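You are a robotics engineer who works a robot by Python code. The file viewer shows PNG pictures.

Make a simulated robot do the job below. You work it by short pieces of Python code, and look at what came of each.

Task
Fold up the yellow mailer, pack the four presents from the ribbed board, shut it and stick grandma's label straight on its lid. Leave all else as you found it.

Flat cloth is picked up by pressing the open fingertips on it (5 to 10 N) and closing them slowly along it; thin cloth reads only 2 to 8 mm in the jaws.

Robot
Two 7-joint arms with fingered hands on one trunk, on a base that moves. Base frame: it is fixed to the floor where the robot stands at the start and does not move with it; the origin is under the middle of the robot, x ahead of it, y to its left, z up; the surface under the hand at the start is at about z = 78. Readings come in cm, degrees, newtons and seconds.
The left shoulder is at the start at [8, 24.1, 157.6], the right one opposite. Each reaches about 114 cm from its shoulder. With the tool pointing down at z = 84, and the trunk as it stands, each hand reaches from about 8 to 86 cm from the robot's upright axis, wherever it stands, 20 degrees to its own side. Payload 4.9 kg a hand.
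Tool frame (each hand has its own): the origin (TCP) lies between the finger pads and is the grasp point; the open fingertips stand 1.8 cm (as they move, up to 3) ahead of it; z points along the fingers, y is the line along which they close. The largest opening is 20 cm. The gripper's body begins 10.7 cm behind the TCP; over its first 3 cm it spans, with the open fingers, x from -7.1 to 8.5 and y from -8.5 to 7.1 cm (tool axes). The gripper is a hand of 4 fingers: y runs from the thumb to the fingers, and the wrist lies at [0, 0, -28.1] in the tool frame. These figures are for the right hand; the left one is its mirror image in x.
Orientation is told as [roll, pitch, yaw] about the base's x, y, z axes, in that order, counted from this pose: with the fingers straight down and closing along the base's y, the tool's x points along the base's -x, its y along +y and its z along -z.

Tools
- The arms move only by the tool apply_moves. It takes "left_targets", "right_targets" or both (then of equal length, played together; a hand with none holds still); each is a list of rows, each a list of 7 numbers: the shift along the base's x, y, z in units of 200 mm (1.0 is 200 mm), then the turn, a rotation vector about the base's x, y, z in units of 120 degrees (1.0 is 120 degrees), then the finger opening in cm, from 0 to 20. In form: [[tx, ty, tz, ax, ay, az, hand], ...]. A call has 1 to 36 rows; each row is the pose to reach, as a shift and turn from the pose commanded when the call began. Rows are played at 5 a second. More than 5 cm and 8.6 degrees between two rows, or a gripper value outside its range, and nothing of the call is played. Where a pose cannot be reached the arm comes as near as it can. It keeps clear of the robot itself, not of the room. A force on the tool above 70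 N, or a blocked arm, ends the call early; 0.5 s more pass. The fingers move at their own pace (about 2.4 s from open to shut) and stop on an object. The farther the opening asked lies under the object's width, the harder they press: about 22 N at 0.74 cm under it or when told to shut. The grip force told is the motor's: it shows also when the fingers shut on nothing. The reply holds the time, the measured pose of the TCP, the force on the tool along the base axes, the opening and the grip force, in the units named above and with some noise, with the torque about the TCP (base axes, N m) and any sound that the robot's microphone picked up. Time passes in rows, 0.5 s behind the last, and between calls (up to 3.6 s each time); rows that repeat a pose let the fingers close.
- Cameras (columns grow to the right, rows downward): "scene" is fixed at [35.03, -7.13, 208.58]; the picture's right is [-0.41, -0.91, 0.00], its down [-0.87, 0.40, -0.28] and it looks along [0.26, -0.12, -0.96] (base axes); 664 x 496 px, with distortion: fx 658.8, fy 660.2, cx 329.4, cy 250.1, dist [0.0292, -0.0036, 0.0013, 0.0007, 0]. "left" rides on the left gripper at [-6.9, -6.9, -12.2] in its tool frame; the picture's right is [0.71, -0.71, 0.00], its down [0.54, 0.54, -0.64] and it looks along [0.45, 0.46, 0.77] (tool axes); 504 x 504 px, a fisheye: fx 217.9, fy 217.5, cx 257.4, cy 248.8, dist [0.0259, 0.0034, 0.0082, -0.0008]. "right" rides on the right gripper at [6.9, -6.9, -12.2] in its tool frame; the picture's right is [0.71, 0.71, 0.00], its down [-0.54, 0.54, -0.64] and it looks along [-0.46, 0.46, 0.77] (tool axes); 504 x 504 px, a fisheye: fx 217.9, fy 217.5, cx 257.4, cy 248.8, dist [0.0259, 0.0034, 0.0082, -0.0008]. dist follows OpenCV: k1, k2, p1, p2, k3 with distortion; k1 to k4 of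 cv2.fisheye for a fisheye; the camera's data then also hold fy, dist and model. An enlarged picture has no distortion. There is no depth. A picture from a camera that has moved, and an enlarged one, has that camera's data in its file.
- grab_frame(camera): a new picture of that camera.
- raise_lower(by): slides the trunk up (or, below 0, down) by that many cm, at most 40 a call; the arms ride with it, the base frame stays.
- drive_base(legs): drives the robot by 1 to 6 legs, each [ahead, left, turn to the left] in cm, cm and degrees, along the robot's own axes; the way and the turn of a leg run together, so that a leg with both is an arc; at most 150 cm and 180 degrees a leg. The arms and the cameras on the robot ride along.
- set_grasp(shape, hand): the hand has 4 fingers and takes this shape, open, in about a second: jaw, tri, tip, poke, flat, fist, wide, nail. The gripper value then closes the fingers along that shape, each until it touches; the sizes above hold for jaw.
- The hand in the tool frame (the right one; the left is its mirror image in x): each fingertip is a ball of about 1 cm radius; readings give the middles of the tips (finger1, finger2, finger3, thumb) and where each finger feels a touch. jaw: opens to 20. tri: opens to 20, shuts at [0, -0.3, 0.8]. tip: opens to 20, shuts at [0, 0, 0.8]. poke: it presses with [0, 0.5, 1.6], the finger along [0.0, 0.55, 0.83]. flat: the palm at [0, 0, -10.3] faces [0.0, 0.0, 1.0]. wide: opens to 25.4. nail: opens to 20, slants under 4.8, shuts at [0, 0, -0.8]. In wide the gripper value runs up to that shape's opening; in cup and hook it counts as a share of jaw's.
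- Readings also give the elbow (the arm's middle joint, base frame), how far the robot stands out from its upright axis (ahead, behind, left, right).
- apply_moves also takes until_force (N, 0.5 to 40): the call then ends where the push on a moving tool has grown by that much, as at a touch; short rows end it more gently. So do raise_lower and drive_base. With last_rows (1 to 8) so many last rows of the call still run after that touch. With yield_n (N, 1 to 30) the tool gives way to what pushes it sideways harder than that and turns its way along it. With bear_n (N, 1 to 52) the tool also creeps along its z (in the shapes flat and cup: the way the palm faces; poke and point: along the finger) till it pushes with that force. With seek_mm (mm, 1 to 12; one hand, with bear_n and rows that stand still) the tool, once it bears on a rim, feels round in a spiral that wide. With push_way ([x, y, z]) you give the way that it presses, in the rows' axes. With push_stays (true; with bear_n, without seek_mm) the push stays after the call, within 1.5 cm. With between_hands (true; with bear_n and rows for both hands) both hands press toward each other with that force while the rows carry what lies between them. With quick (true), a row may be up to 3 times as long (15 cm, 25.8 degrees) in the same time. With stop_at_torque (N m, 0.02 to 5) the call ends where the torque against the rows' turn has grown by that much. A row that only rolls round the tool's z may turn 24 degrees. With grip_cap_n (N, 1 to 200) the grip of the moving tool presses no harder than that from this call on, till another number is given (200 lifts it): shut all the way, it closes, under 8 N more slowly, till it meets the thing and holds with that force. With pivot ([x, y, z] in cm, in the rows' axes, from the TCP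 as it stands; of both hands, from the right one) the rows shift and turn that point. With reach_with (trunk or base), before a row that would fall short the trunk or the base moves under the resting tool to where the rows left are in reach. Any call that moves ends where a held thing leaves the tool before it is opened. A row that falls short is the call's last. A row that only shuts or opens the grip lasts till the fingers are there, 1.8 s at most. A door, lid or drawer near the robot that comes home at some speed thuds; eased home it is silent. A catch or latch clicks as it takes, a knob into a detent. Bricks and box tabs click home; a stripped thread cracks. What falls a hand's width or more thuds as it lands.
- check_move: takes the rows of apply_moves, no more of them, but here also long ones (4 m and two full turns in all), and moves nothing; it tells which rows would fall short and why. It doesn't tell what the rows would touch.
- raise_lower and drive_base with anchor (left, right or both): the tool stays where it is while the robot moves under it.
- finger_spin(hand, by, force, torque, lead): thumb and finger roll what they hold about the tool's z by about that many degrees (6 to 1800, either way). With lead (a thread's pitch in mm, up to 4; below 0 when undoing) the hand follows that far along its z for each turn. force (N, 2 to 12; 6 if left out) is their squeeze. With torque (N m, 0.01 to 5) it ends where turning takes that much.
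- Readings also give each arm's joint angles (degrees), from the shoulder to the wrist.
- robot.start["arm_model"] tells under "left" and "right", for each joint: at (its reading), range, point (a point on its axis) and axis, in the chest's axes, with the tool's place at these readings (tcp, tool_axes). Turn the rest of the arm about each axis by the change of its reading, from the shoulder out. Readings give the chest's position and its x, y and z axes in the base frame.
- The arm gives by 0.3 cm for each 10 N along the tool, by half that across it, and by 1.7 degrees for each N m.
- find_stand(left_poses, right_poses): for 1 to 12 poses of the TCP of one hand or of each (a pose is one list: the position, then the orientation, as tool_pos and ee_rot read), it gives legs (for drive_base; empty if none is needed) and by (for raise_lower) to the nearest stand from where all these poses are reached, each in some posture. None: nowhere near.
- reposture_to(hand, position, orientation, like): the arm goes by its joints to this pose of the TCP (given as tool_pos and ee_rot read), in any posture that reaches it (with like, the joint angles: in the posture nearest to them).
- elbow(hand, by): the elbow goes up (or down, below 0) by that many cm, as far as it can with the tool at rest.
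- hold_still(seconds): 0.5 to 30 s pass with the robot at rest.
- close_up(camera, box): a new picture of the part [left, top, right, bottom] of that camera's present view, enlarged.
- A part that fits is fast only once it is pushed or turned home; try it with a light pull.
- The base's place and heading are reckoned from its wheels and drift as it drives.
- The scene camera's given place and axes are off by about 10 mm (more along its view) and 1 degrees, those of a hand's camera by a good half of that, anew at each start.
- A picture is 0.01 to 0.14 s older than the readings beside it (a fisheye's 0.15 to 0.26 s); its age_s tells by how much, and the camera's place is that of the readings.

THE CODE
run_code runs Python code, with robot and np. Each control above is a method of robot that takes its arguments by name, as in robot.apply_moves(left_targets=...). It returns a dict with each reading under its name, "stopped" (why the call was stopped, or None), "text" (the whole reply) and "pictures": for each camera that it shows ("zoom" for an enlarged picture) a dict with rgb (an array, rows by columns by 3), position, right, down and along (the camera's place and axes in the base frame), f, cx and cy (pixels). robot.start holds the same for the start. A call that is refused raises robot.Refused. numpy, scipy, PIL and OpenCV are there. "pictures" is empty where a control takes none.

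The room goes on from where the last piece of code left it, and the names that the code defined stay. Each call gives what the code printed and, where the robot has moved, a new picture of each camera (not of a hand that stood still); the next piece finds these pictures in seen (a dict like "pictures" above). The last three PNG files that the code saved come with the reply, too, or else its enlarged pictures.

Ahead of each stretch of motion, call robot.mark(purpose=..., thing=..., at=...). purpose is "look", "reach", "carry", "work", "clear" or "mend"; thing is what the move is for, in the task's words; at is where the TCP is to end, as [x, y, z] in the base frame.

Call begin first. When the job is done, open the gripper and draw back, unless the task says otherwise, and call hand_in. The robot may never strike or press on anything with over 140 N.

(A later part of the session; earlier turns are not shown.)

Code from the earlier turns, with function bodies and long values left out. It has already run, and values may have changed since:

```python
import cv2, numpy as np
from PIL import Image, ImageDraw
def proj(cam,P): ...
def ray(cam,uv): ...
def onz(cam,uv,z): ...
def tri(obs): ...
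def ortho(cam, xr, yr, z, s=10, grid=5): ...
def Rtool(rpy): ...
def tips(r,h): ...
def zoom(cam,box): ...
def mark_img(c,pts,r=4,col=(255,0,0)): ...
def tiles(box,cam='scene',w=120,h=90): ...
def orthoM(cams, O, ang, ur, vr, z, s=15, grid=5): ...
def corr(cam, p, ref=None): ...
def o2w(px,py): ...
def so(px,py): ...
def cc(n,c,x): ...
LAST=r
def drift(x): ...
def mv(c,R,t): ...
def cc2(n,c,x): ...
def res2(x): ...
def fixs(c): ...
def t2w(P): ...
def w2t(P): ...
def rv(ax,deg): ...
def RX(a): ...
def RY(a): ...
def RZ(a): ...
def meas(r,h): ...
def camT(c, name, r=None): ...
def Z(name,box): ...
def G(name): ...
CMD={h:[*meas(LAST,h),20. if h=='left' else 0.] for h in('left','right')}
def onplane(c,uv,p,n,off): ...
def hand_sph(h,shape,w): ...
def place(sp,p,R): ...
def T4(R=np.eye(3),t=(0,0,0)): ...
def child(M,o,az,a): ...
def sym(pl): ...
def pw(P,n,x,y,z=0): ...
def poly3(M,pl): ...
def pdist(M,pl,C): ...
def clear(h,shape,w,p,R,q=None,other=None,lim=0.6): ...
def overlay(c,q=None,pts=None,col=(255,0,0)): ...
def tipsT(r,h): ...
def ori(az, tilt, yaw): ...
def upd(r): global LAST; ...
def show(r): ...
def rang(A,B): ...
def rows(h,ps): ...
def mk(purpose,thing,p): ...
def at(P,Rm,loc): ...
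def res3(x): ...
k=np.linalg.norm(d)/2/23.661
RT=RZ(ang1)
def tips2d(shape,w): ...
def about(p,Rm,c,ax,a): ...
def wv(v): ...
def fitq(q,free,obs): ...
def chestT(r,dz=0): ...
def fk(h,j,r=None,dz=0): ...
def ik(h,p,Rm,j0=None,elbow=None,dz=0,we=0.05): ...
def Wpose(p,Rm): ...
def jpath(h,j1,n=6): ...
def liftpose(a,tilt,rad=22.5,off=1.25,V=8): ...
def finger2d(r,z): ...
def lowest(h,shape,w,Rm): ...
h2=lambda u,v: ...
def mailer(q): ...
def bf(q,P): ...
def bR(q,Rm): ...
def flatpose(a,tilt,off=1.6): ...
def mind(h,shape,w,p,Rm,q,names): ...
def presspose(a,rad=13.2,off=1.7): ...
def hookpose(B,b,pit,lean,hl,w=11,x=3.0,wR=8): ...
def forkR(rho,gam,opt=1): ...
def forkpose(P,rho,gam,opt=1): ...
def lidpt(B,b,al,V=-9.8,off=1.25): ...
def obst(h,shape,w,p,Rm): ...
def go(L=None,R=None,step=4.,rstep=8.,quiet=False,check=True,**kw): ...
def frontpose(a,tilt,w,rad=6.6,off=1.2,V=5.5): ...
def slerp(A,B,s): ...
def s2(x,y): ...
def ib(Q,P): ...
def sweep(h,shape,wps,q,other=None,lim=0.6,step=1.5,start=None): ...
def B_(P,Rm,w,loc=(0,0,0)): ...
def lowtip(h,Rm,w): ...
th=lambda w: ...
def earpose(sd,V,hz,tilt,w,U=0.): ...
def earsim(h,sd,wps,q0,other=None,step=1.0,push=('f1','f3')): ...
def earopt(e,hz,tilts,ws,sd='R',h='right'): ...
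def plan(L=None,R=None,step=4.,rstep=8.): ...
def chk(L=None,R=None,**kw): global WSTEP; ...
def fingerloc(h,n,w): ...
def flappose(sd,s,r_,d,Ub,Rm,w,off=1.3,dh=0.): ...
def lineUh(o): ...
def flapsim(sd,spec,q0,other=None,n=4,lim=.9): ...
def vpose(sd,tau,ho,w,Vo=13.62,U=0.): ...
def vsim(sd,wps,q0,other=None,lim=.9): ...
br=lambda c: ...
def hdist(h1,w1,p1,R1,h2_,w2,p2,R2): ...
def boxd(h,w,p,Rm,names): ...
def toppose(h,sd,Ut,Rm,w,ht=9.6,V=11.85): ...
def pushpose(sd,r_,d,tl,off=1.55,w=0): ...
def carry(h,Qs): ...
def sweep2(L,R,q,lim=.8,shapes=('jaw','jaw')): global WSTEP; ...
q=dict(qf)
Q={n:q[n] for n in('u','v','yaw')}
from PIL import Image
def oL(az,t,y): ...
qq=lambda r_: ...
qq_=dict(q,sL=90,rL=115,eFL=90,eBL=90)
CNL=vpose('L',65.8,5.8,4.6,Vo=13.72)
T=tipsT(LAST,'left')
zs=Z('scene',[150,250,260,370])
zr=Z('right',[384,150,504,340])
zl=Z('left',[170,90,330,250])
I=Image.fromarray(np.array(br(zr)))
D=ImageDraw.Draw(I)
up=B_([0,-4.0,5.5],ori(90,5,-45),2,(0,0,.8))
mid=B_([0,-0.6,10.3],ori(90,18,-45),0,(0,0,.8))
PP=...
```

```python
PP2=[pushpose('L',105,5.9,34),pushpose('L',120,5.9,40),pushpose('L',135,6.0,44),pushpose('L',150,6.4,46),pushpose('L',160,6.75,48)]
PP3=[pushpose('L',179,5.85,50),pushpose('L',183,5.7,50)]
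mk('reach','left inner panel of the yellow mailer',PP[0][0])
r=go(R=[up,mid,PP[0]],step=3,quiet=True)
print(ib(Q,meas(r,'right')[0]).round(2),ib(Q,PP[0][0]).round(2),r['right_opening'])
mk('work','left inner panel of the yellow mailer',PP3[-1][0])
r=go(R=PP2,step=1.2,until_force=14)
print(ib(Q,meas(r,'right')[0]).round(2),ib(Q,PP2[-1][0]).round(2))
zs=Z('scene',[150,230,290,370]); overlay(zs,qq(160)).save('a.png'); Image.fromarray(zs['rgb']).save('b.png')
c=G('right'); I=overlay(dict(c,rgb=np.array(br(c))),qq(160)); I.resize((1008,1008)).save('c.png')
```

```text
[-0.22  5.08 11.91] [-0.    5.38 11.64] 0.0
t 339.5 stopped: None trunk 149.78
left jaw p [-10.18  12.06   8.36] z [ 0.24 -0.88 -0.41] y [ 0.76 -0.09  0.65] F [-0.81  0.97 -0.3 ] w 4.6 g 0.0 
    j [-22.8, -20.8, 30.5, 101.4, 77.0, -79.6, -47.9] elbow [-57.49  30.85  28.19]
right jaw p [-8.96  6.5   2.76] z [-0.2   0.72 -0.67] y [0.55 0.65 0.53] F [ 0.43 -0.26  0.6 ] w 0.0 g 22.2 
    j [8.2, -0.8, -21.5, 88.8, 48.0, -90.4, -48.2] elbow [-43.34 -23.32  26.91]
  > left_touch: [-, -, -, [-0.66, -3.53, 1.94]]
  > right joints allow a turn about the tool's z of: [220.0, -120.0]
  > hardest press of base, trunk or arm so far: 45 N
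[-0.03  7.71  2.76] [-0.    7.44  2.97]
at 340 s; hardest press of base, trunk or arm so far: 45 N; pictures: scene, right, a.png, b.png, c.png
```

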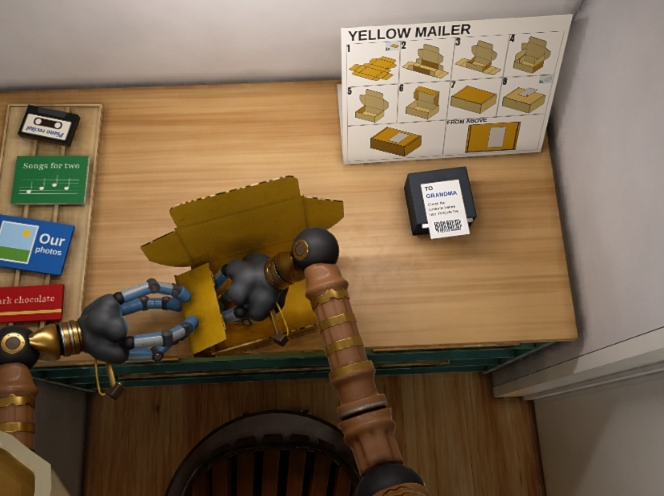

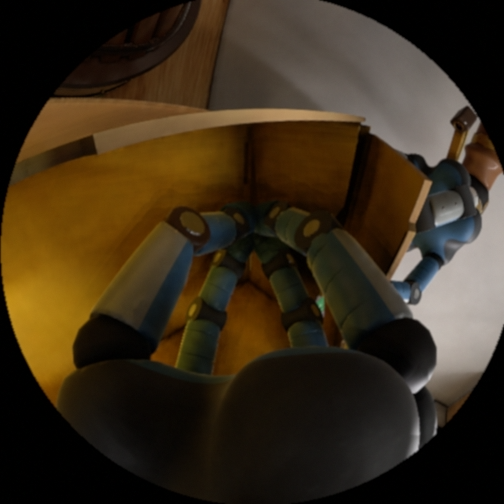

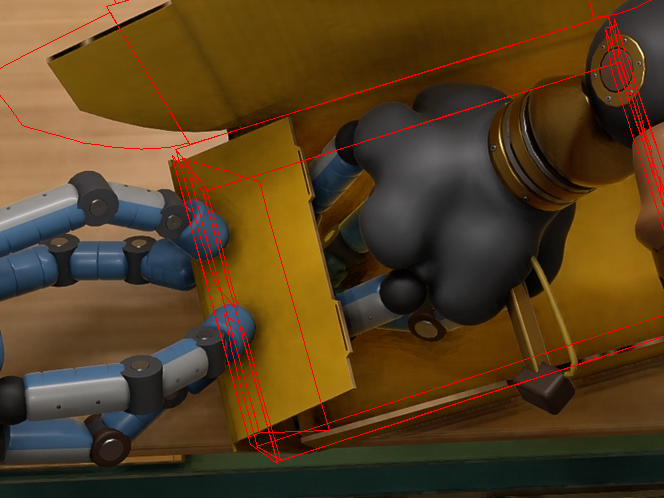

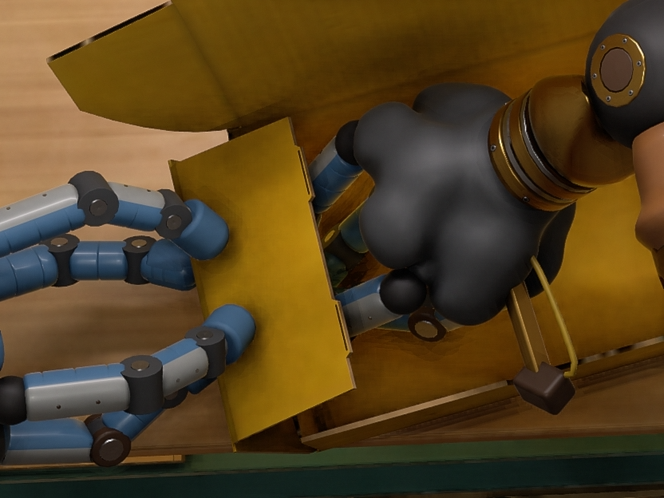

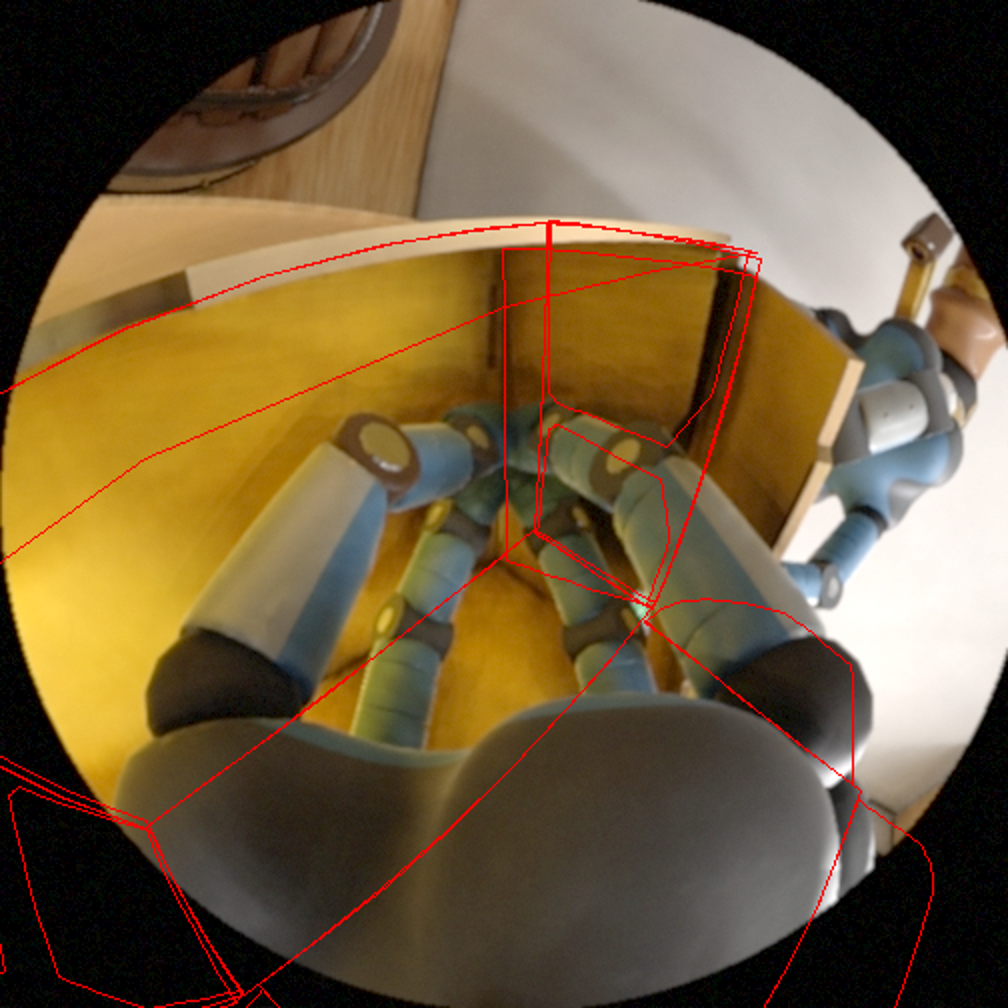

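```python
zs=Z('scene',[130,160,380,380]); Image.fromarray(zs['rgb']).resize((1328,996),Image.LANCZOS).save('a.png')
cl=G('left'); br(cl).resize((1008,1008),Image.LANCZOS).save('b.png')
cr=G('right'); br(cr).resize((1008,1008),Image.LANCZOS).save('c.png')
for n,(M,pl) in mailer(q).items(): print(n,(pl/k).round(2).tolist())
```

```text
base [[-8.05, 12.45], [8.05, 12.45], [8.05, -12.45], [-8.05, -12.45]]
F [[0.0, 12.2], [7.87, 12.2], [7.87, -12.2], [0.0, -12.2]]
eFL [[0.0, 0.3], [7.1, 0.3], [7.55, 0.75], [7.55, 6.05], [5.0, 7.3], [0.0, 7.65]]
eFR [[0.0, -0.3], [7.1, -0.3], [7.55, -0.75], [7.55, -6.05], [5.0, -7.3], [0.0, -7.65]]
B [[0.0, 12.2], [7.87, 12.2], [7.87, -12.2], [0.0, -12.2]]
eBL [[0.0, -0.3], [7.1, -0.3], [7.55, -0.75], [7.55, -6.05], [5.0, -7.3], [0.0, -7.65]]
eBR [[0.0, 0.3], [7.1, 0.3], [7.55, 0.75], [7.55, 6.05], [5.0, 7.3], [0.0, 7.65]]
lid [[0.0, 11.4], [15.6, 11.4], [15.6, -11.4], [0.0, -11.4]]
tuck [[0.0, 10.9], [5.2, 10.9], [6.6, 10.3], [7.3, 8.9], [7.3, -8.9], [6.6, -10.3], [5.2, -10.9], [0.0, -10.9]]
wL [[0.0, -0.2], [1.2, -0.4], [2.4, -1.0], [3.6, -2.0], [4.8, -3.3], [6.95, -6.8], [6.95, -12.5], [0.0, -14.95]]
sL [[0.0, 8.15], [7.97, 8.15], [7.97, -8.15], [0.0, -8.15]]
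tL [[0.0, 7.75], [0.63, 7.75], [0.63, -7.75], [0.0, -7.75]]
iL [[0.0, 7.72], [7.75, 7.42], [7.75, -7.42], [0.0, -7.72]]
wR [[0.0, 0.2], [1.2, 0.4], [2.4, 1.0], [3.6, 2.0], [4.8, 3.3], [6.95, 6.8], [6.95, 12.5], [0.0, 14.95]]
sR [[0.0, 8.15], [7.97, 8.15], [7.97, -8.15], [0.0, -8.15]]
tR [[0.0, 7.75], [0.63, 7.75], [0.63, -7.75], [0.0, -7.75]]
iR [[0.0, 7.72], [7.75, 7.42], [7.75, -7.42], [0.0, -7.72]]
at 340 s; hardest press of base, trunk or arm so far: 45 N; pictures: a.png, b.png, c.png
```

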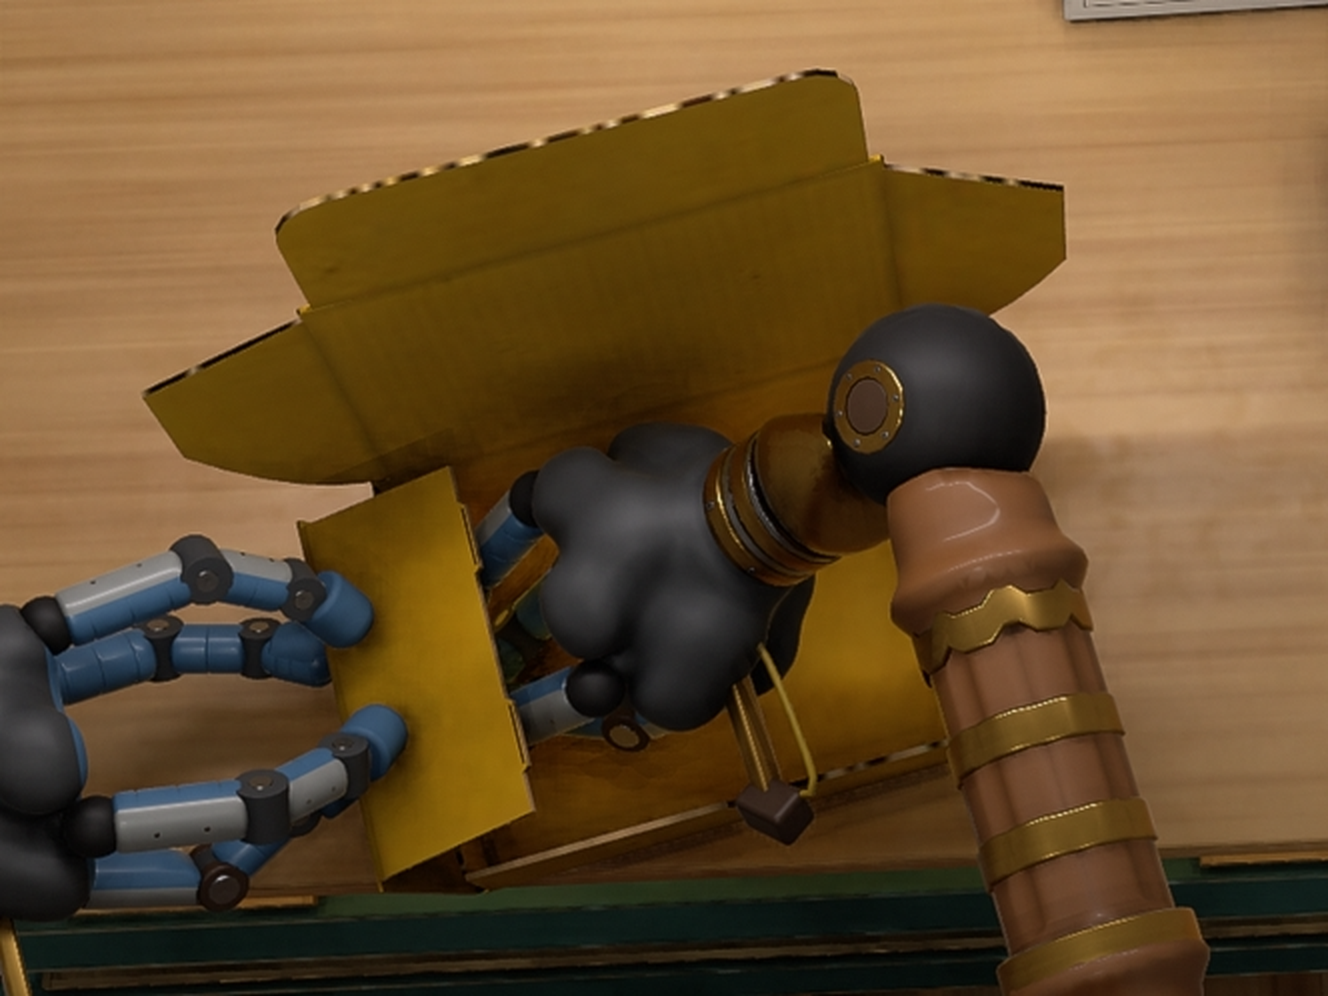

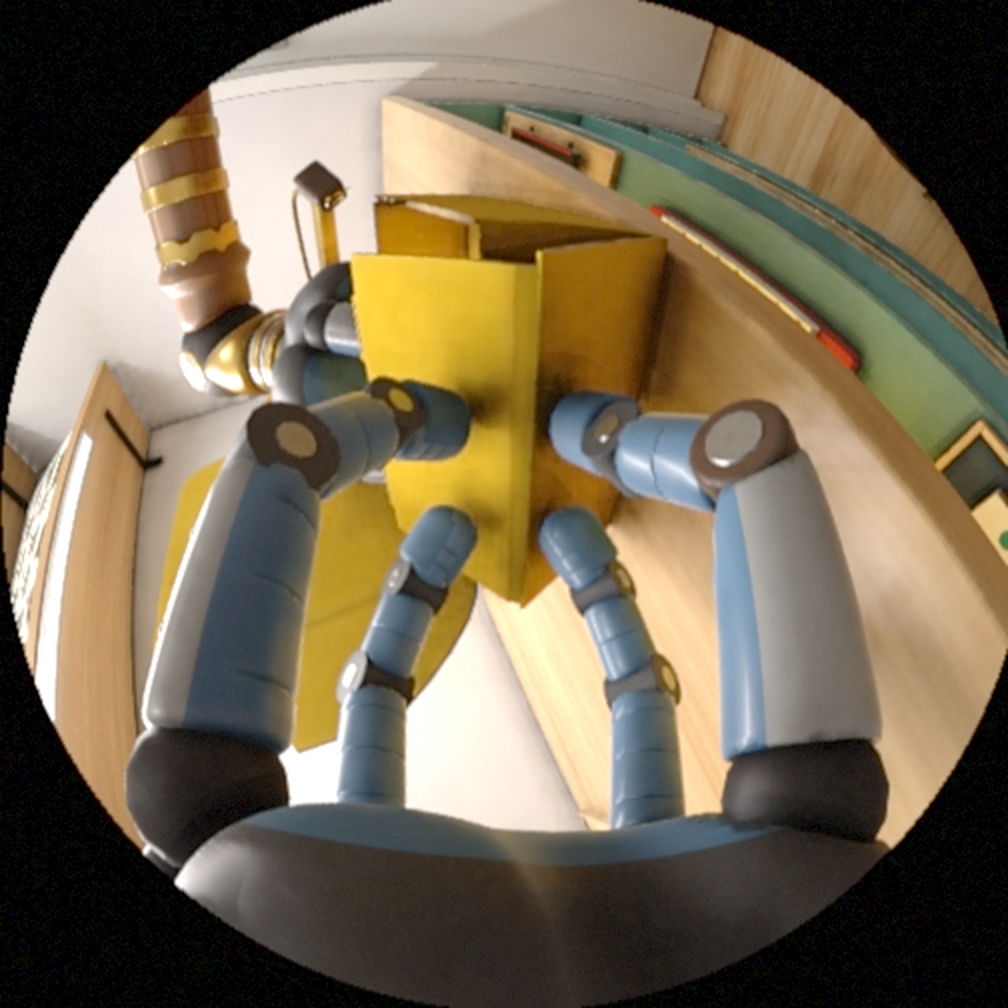

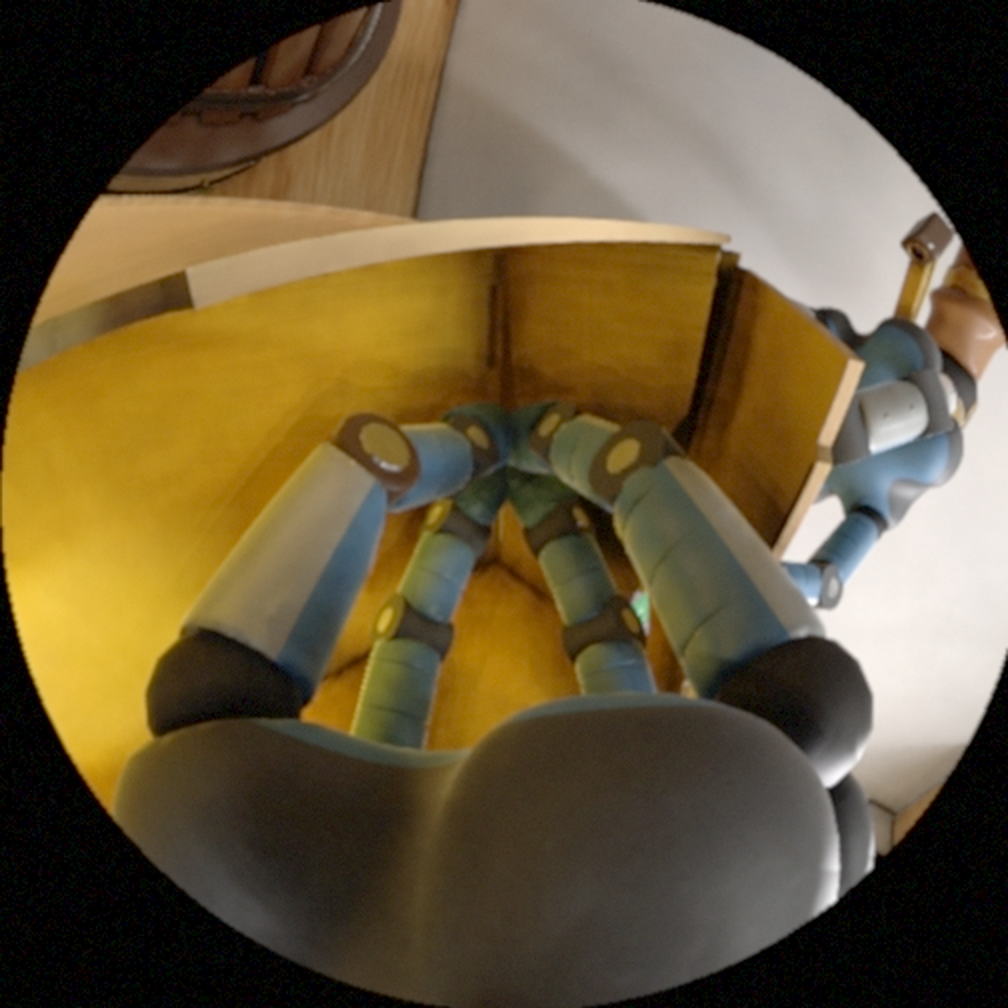

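```python
P0=mailer(qq(93))
for n,a,b in(('lid',15.6,11.4),('F',7.87,12.2),('sL',7.97,8.15),('B',7.87,12.2),('base',8.05,12.45)): print(n,ib(Q,pw(P0,n,a*k,b*k)).round(1))
obs=[(zs,('lid',15.6,11.4),h2(300,312)),(zs,('lid',15.6,-11.4),h2(882,158)),(zs,('wL',6.95,-12.5),h2(143,395)),(zs,('wL',6.95,-6.8),h2(185,457)),(zs,('wR',6.95,12.5),h2(1063,187)),(zs,('wR',6.95,6.8),h2(1067,257)),
(zs,('sL',7.97,-8.15),h2(299,522)),(zs,('sL',7.97,8.15),h2(381,890)),(zs,('iL',7.75,-7.42),h2(449,466)),(zs,('iL',7.75,7.42),h2(535,811)),(zs,('F',7.87,-12.2),h2(468,878)),
(cl,('sL',7.97,8.15),h2(537,250)),(cl,('sL',0,8.15),h2(667,239)),(cl,('iL',7.75,7.42),h2(353,255)),(cl,('F',7.87,-12.2),h2(472,222)),(cl,('F',7.87,12.2),h2(380,197)),(cl,('sL',7.97,-8.15),h2(522,607)),
(cr,('iL',7.75,7.42),h2(856,362)),(cr,('F',7.87,-12.2),h2(728,238))]
q2=fitq(dict(qq(93),sL=70,v=-4),['u','v','yaw','F','lid','wL','wR','sL','rL'],obs)
overlay(zs,q2).resize((1328,996)).save('a.png'); overlay(dict(cl,rgb=np.array(br(cl))),q2).resize((1008,1008)).save('b.png'); overlay(dict(cr,rgb=np.array(br(cr))),q2).resize((1008,1008)).save('c.png')
Q2={x:q2[x] for x in('u','v','yaw')}
print(ib(Q2,tipsT(LAST,'left')).round(2)); print(ib(Q2,tipsT(LAST,'right')).round(2))
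print(clear('right','jaw',0,*CMD['right'][:2],q2,None,2)); print(clear('left','jaw',4.6,*CMD['left'][:2],q2,None,2))
```

```text
lid [11.3 11.3 23. ]
F [ -8.2 -12.1   7.9]
sL [-8.1 12.3  8. ]
B [ 8.3 12.1  7.9]
base [ 8.  12.3  0.1]
{'u': -6.62, 'v': -3.61, 'yaw': 13.7, 'F': 86.02, 'lid': -6.71, 'wL': -1.2, 'wR': 14.13, 'sL': 66.16, 'rL': 87.45} rms 1.96
[[-1.98 14.17 10.11]
 [ 2.68 14.47 10.19]
 [ 2.58 16.39  5.9 ]
 [-2.08 16.22  5.89]]
[[-0.58 11.47  2.59]
 [ 0.78 11.39  2.52]
 [ 0.7  10.54  1.53]
 [-0.64 10.49  1.55]]
['table/thtip 0.7', 'base/f1tip 1.6', 'base/f2tip 1.6', 'base/f3tip 0.5', 'base/thtip 0.5', 'F/cam 1.8', 'eFL/f1tip -0.4', 'eFL/f2tip 0.5', 'eFL/f3tip 1.0', 'eFL/thtip 0.5', 'B/palm 1.8', 'eBL/f1tip 0.3', 'eBL/f2tip -0.5', 'eBL/f3tip 0.4', 'eBL/thtip 0.9', 'lid/palm 1.7', 'sL/f1tip 0.8', 'sL/f2tip 0.8', 'sL/f3tip 1.2', 'sL/thtip 1.2', 'iL/f10 0.1', 'iL/f20 -0.1']
['sL/f2tip 2.0', 'sL/f3tip 0.3', 'sL/thtip 0.1', 'tL/f1tip 1.4', 'tL/f2tip 1.3', 'tL/f3tip 0.5', 'tL/thtip 0.5', 'iL/f1tip 0.5', 'iL/f2tip 0.6', 'iL/f3tip 1.2', 'iL/thtip 1.1']
at 340 s; hardest press of base, trunk or arm so far: 45 N; pictures: a.png, b.png, c.png
```

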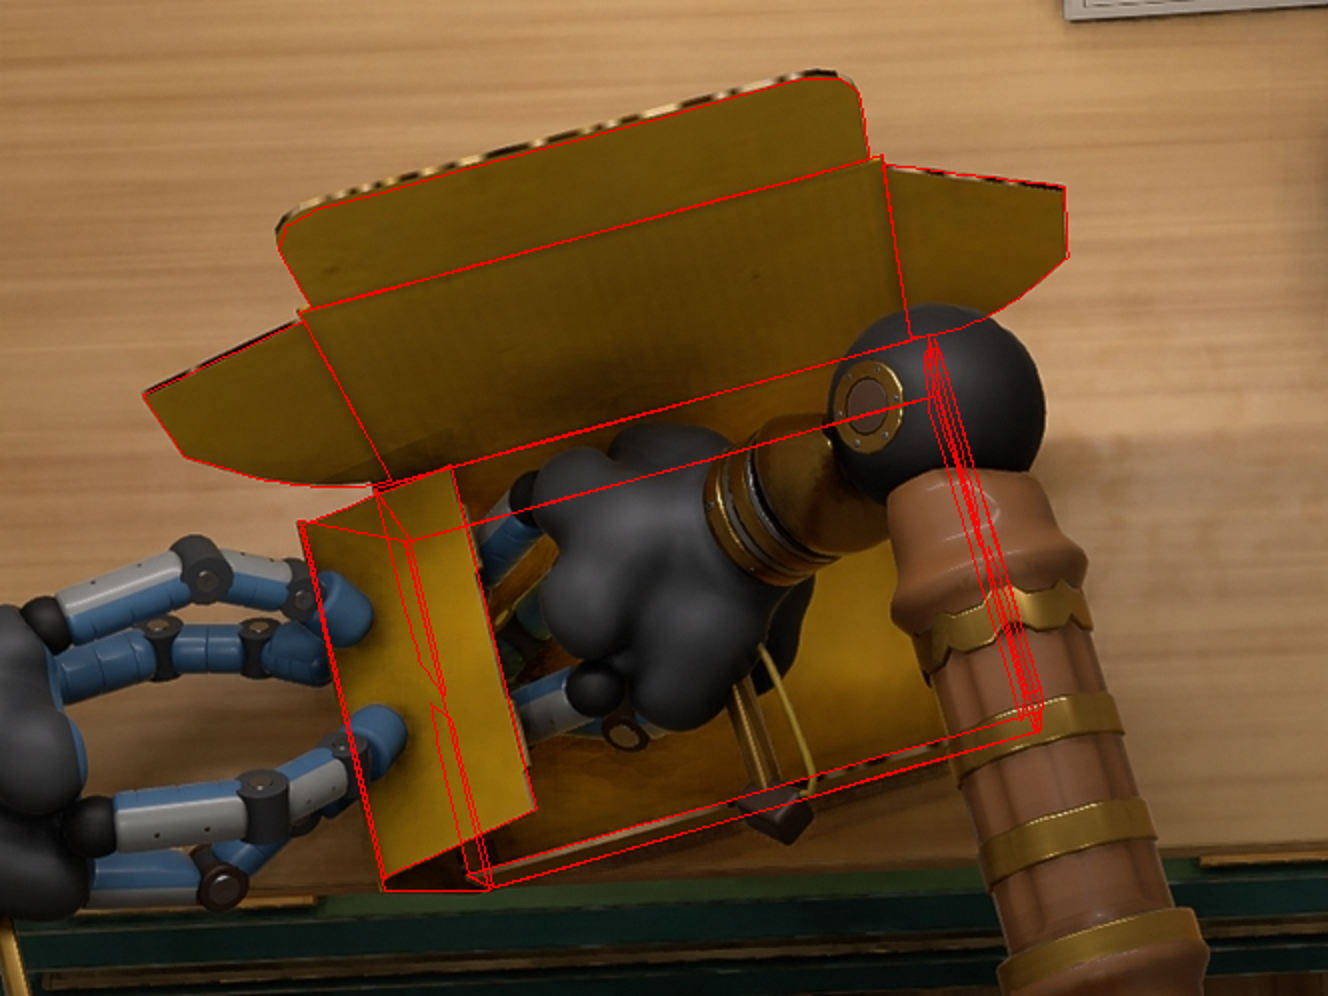

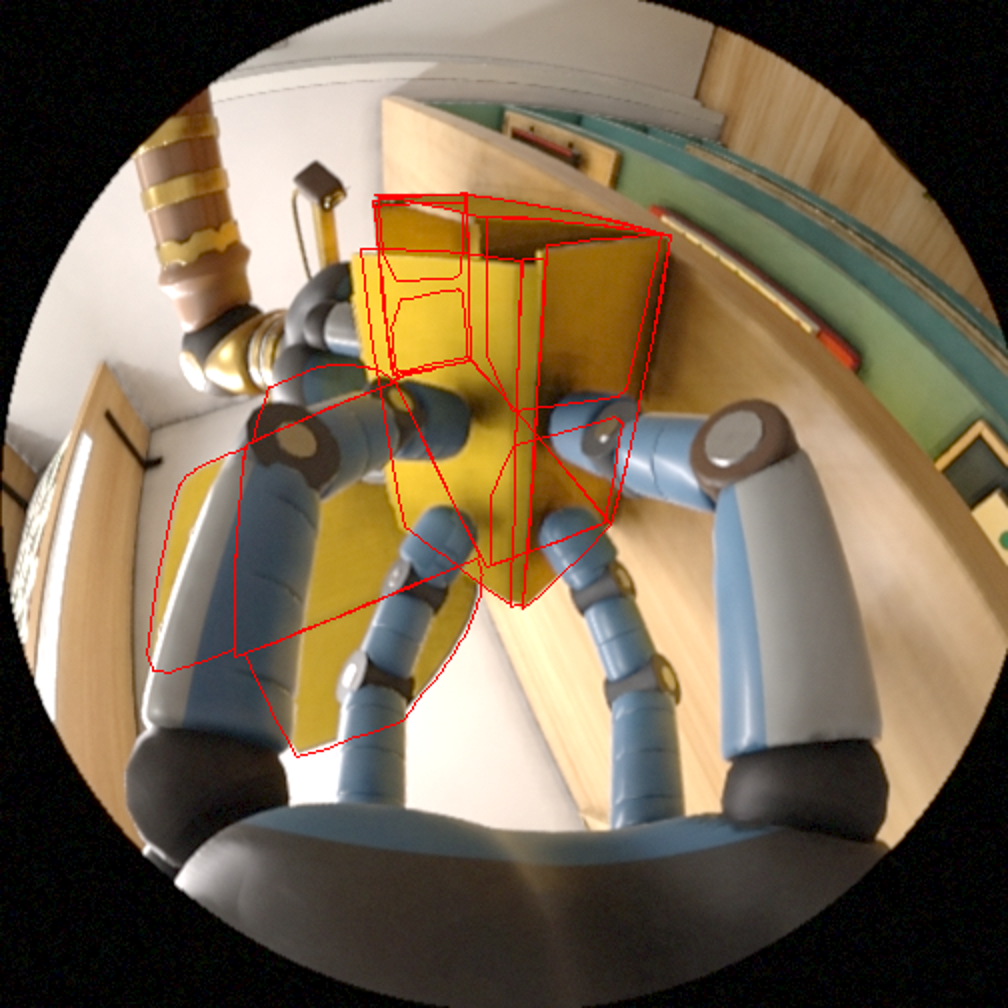

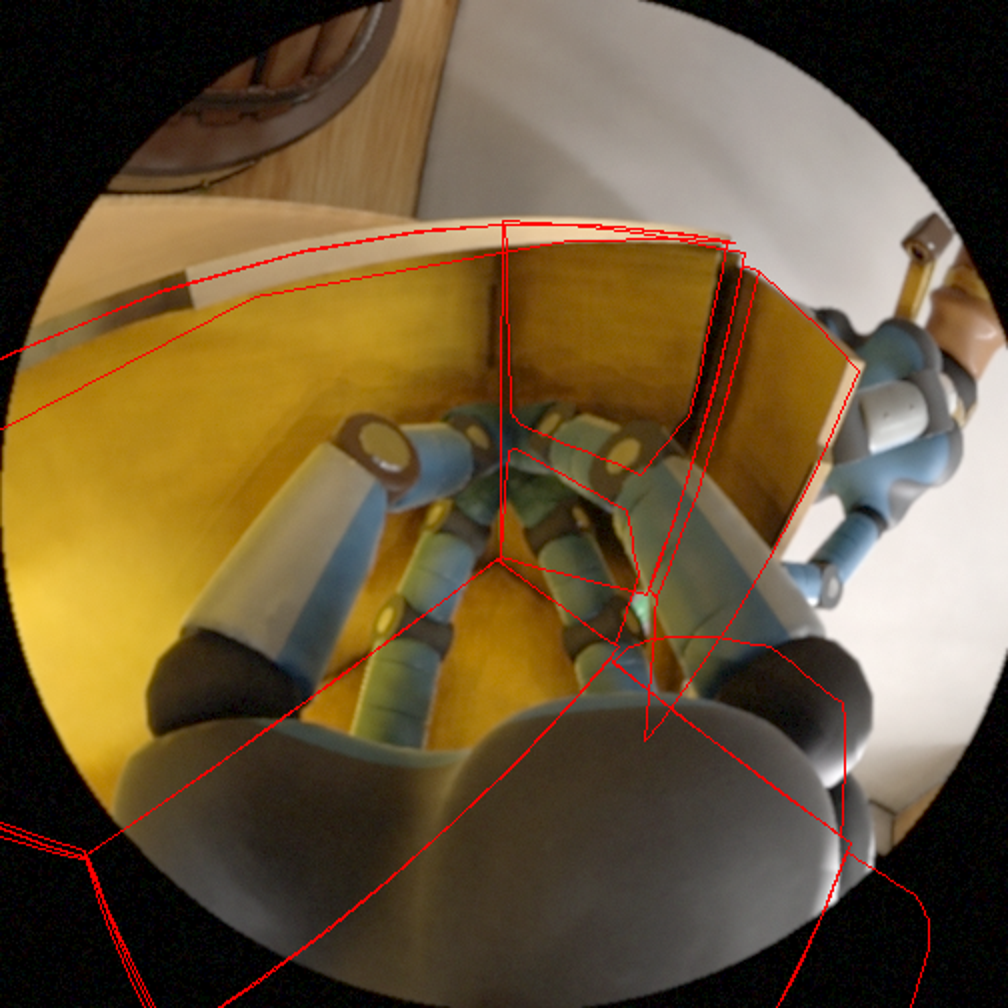

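```python
q=dict(q2); Q=dict(Q2)
M1=[B_([0,7.5,2.4],ori(90,42,-45),0,(0,0,.8)),B_([0,2.5,2.4],ori(90,24,-45),0,(0,0,.8)),B_([0,-2.3,1.9],ori(90,0,-45),0,(0,0,.8))]
sweep('right','jaw',M1,q,('left','jaw',4.6,*CMD['left'][:2]),lim=1.0)
CNL=vpose('L',65.8,5.8,4.6,Vo=13.66)
print(clear('right','jaw',0,*M1[-1][:2],dict(q,sL=90,rL=90),('left','jaw',4.6,*CNL[:2]),1.5))
chk(R=M1); chk(L=[CNL])
```

```text
0 [-8.3  3.2  3. ] 0 ['table/thtip 0.8', 'base/f3tip 0.6', 'eFL/f1tip 0.7', 'eBL/f2tip 0.6', 'iL/f20 0.4']
1 [-7.1 -1.5  3.1] 0 ['table/f3tip 1.0', 'base/f3tip 0.8']
2 [-6.1 -5.8  2.7] 0 ['base/f3tip 0.7', 'table/f3tip 0.9']
['table/f1tip 0.9', 'base/f1tip 0.7', 'base/f2tip 0.7', 'base/f3tip 0.7', 'base/thtip 0.7']
every row is in reach
every row is in reach
at 340 s; hardest press of base, trunk or arm so far: 45 N; pictures: scene
```

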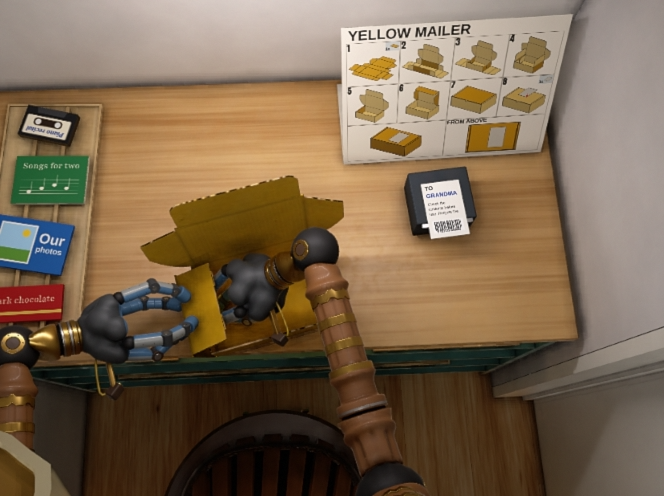

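```python
mk('mend','yellow mailer (hold the base again)',M1[-1][0])
r=go(R=M1,step=2.5,quiet=True)
r=go(R=[M1[-1]]*4,bear_n=18,push_way=[0,0,-1],push_stays=True)
zs=Z('scene',[130,160,380,380]); overlay(zs,q).resize((1328,996),Image.LANCZOS).save('a.png')
cl=G('left'); overlay(dict(cl,rgb=np.array(br(cl))),q).resize((1008,1008),Image.LANCZOS).save('b.png')
cr=G('right'); overlay(dict(cr,rgb=np.array(br(cr))),q).resize((1008,1008),Image.LANCZOS).save('c.png')
```

```text
t 342.8 stopped: None trunk 149.63
left jaw p [-10.2   12.06   8.33] z [ 0.24 -0.88 -0.41] y [ 0.76 -0.09  0.65] F [-0.45  0.04 -0.6 ] w 4.61 g 0.1 
    j [-22.9, -20.7, 30.6, 101.2, 77.0, -79.7, -48.0] elbow [-57.31  30.62  28.49]
right jaw p [-5.88 -5.83  2.39] z [ 0.01  0.   -1.  ] y [0.52 0.85 0.01] F [ 0.3  -0.21 18.2 ] w 0.0 g 22.2 
    j [1.7, -1.6, -25.5, 102.1, -0.9, -99.9, -34.9] elbow [-44.35 -22.73  26.97]
  > left_mean force: [0.33, 0.23, -0.16]
  > left_touch: [-, -, [3.19, 0.46, 2.02], -]
  > right_mean force: [0.69, -1.13, 16.3]
  > right_still pressing with: 18
  > right joints allow a turn about the tool's z of: [200.0, -130.0]
  > hardest press of base, trunk or arm so far: 45 N
at 343 s; hardest press of base, trunk or arm so far: 45 N; pictures: scene, right, a.png, b.png, c.png
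```

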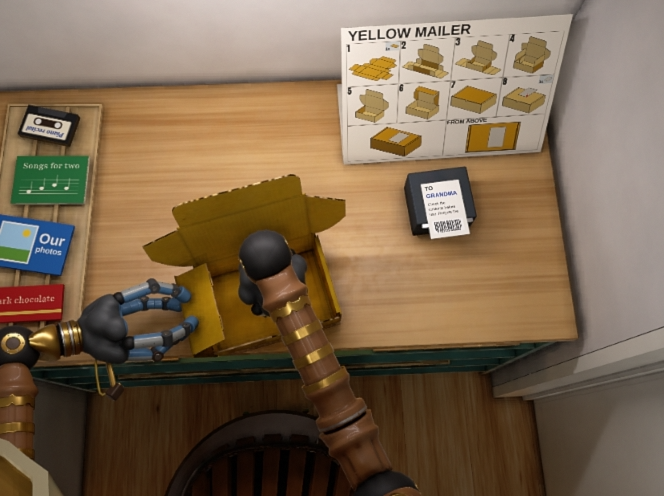

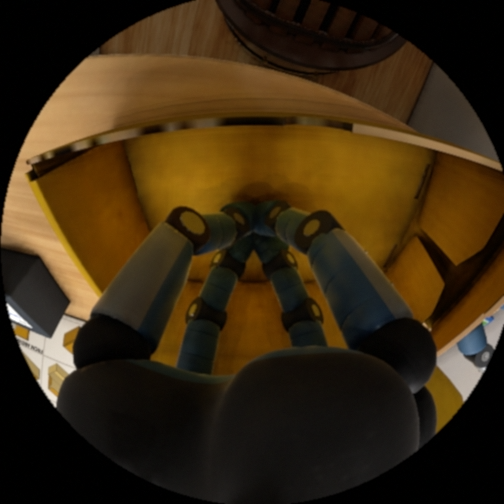

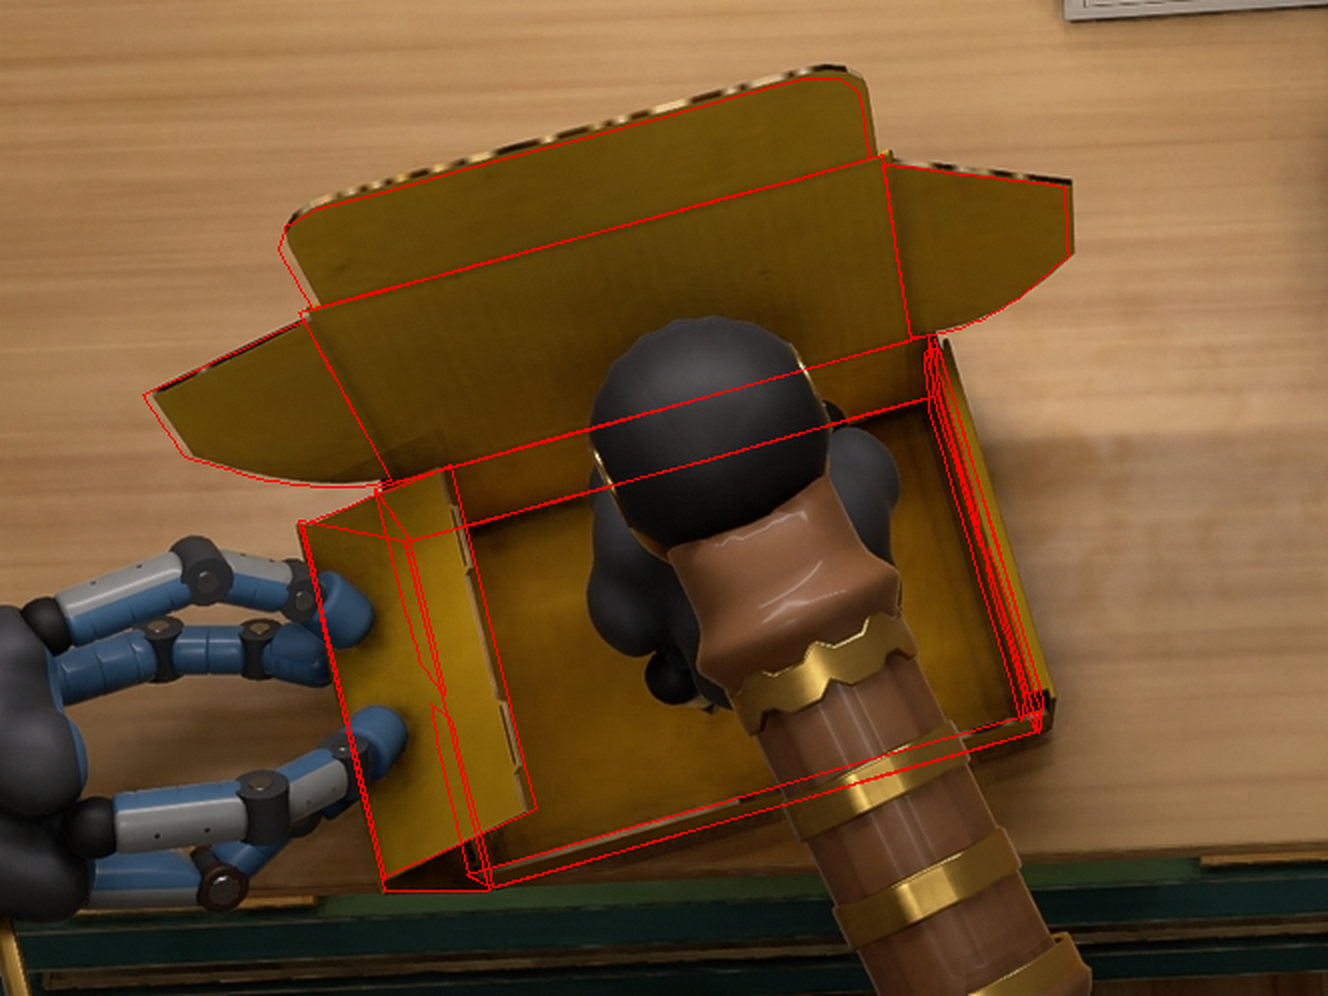

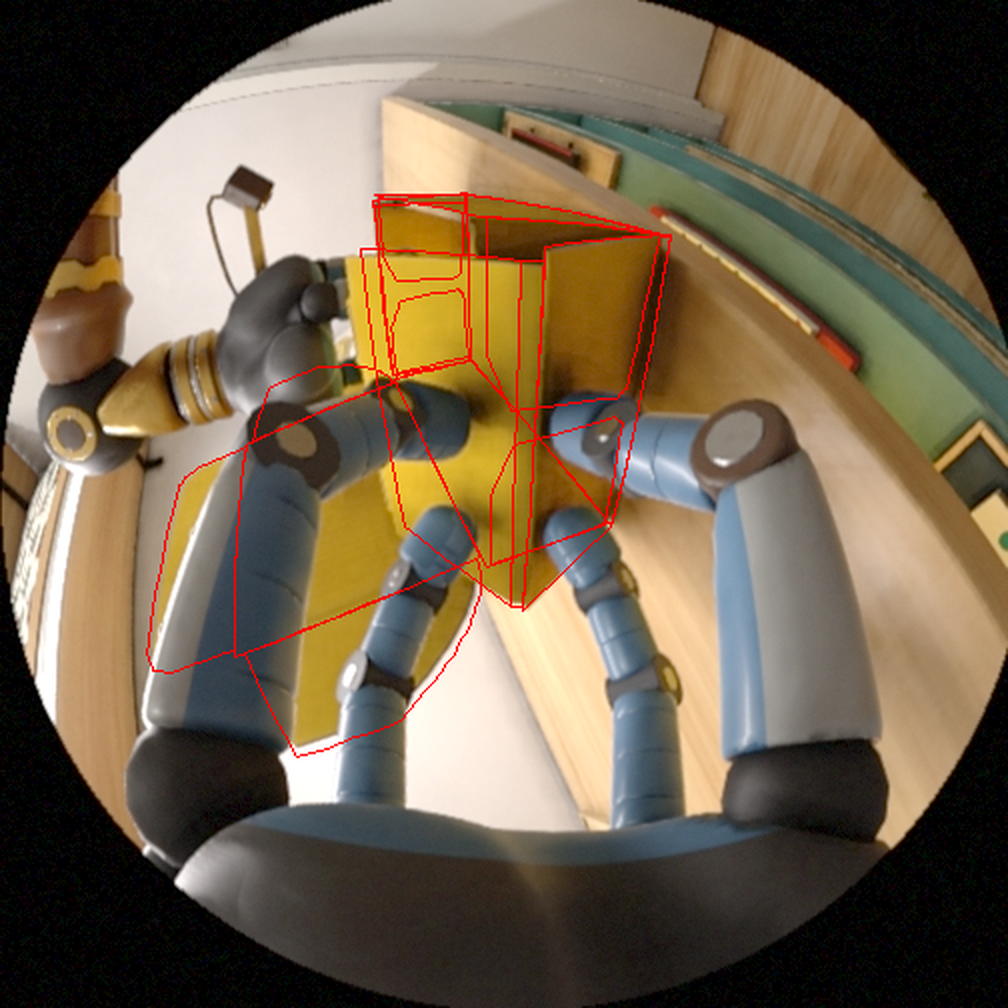

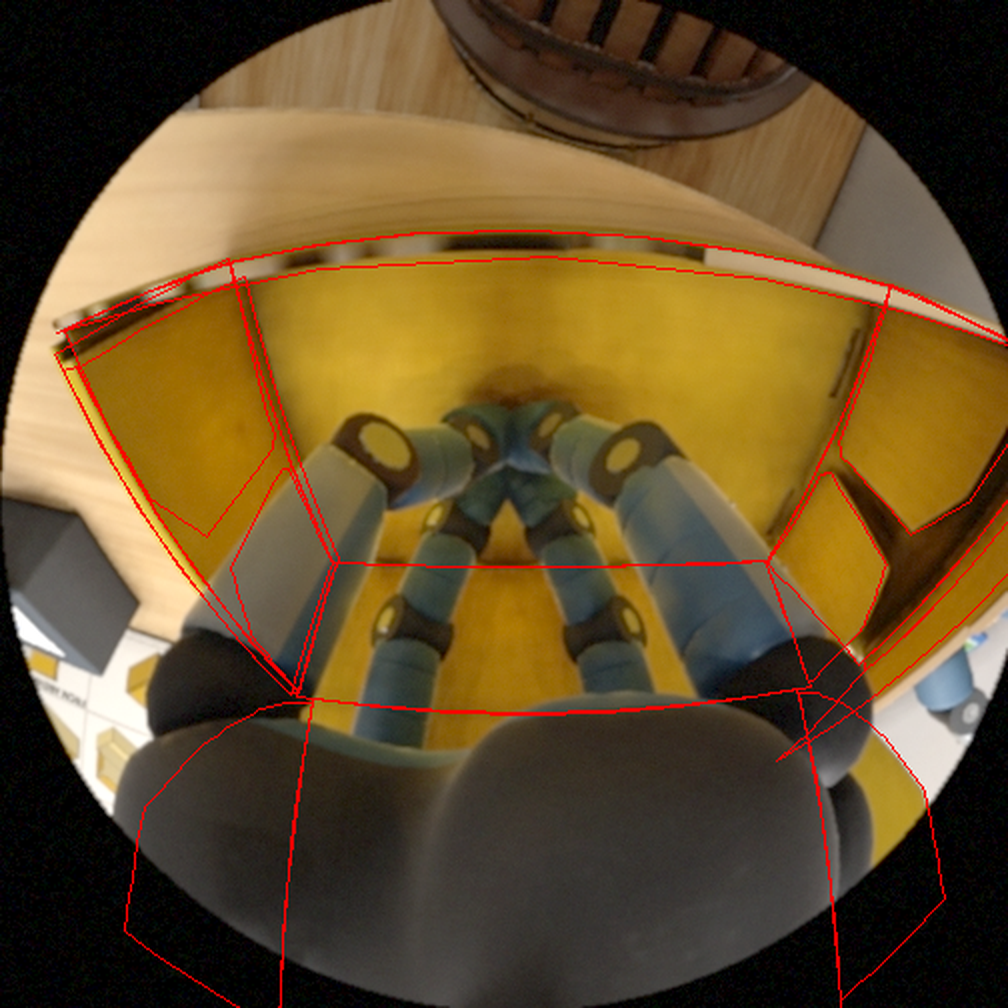

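```python
obs=[(zs,('lid',15.6,11.4),h2(308,309)),(zs,('lid',15.6,-11.4),h2(890,153)),(zs,('wL',6.95,-12.5),h2(152,391)),(zs,('wR',6.95,12.5),h2(1072,181)),(zs,('wR',6.95,6.8),h2(1075,253)),
(zs,('sL',7.97,-8.15),h2(298,522)),(zs,('sL',7.97,8.15),h2(382,889)),(zs,('iL',7.75,7.42),h2(528,810)),(zs,('sR',7.97,8.15),h2(947,340)),(zs,('sR',7.97,-8.15),h2(1055,706)),
(cl,('sL',0,8.15),h2(661,235)),(cl,('iL',7.75,7.42),h2(344,257)),(cl,('sL',7.97,8.15),h2(541,248))]
q=fitq(q,['u','v','yaw','lid','sL','rL'],obs); Q={x:q[x] for x in('u','v','yaw')}
CNL=vpose('L',65.8,5.9,4.6,Vo=13.68)
mk('mend','left side of the yellow mailer',CNL[0])
r=go(L=[CNL],step=.8,until_force=10,quiet=True); print(r['stopped'],RT.T@np.array(r['left_ft_force']),ib(Q,tipsT(r,'left')).round(2))
zs1=Z('scene',[170,240,290,370]); overlay(zs1,qq(95)).save('a.png')
r=go(L=[(CMD['left'][0],CMD['left'][1],4.6)]*5,bear_n=12,push_way=[0,0,-1],push_stays=True)
print(ib(Q,tipsT(r,'left')).round(2))
zs1=Z('scene',[170,240,290,370]); overlay(zs1,qq(120)).save('b.png')
cr=G('right'); overlay(dict(cr,rgb=np.array(br(cr))),qq(120)).resize((1008,1008),Image.LANCZOS).save('c.png')
```

```text
{'u': -6.58, 'v': -3.92, 'yaw': 13.51, 'lid': -7.28, 'sL': 64.66, 'rL': 82.97} rms 1.6
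None [-0.79  3.34  0.6 ] [[-2.48 11.64 10.  ]
 [ 2.18 11.81 10.08]
 [ 2.14 13.76  5.87]
 [-2.52 13.69  5.78]]
t 346.0 stopped: None trunk 149.63
left jaw p [-9.89  9.04  7.34] z [ 0.22 -0.89 -0.41] y [ 0.75 -0.12  0.65] F [-1.03  3.14  5.5 ] w 4.7 g 0.0 
    j [-23.9, -19.1, 28.4, 99.2, 75.9, -78.4, -48.4] elbow [-56.2   30.2   28.32]
right jaw p [-5.89 -5.82  2.39] z [ 0.01 -0.   -1.  ] y [0.52 0.85 0.01] F [ 1.07 -1.08 17.9 ] w 0.0 g 21.8 
    j [1.7, -1.6, -25.4, 102.0, -0.9, -99.9, -34.9] elbow [-44.35 -22.73  26.97]
  > left_mean force: [0.88, 3.21, 3.16]
  > left_still pressing with: 12
  > left_touch: [[-3.12, -0.47, 1.6], [0.35, 2.97, 1.46], [2.92, 0.46, 1.89], -]
  > right_mean force: [0.24, -1.25, 17.65]
  > right_still pressing with: 18
  > left joints allow a turn about the tool's z of: [120.0, -220.0]
  > hardest press of base, trunk or arm so far: 45 N
[[-2.45 11.62  9.29]
 [ 2.12 11.69  9.26]
 [ 1.88 13.51  4.95]
 [-2.53 13.59  4.87]]
at 346 s; hardest press of base, trunk or arm so far: 45 N; pictures: scene, left, a.png, b.png, c.png
```

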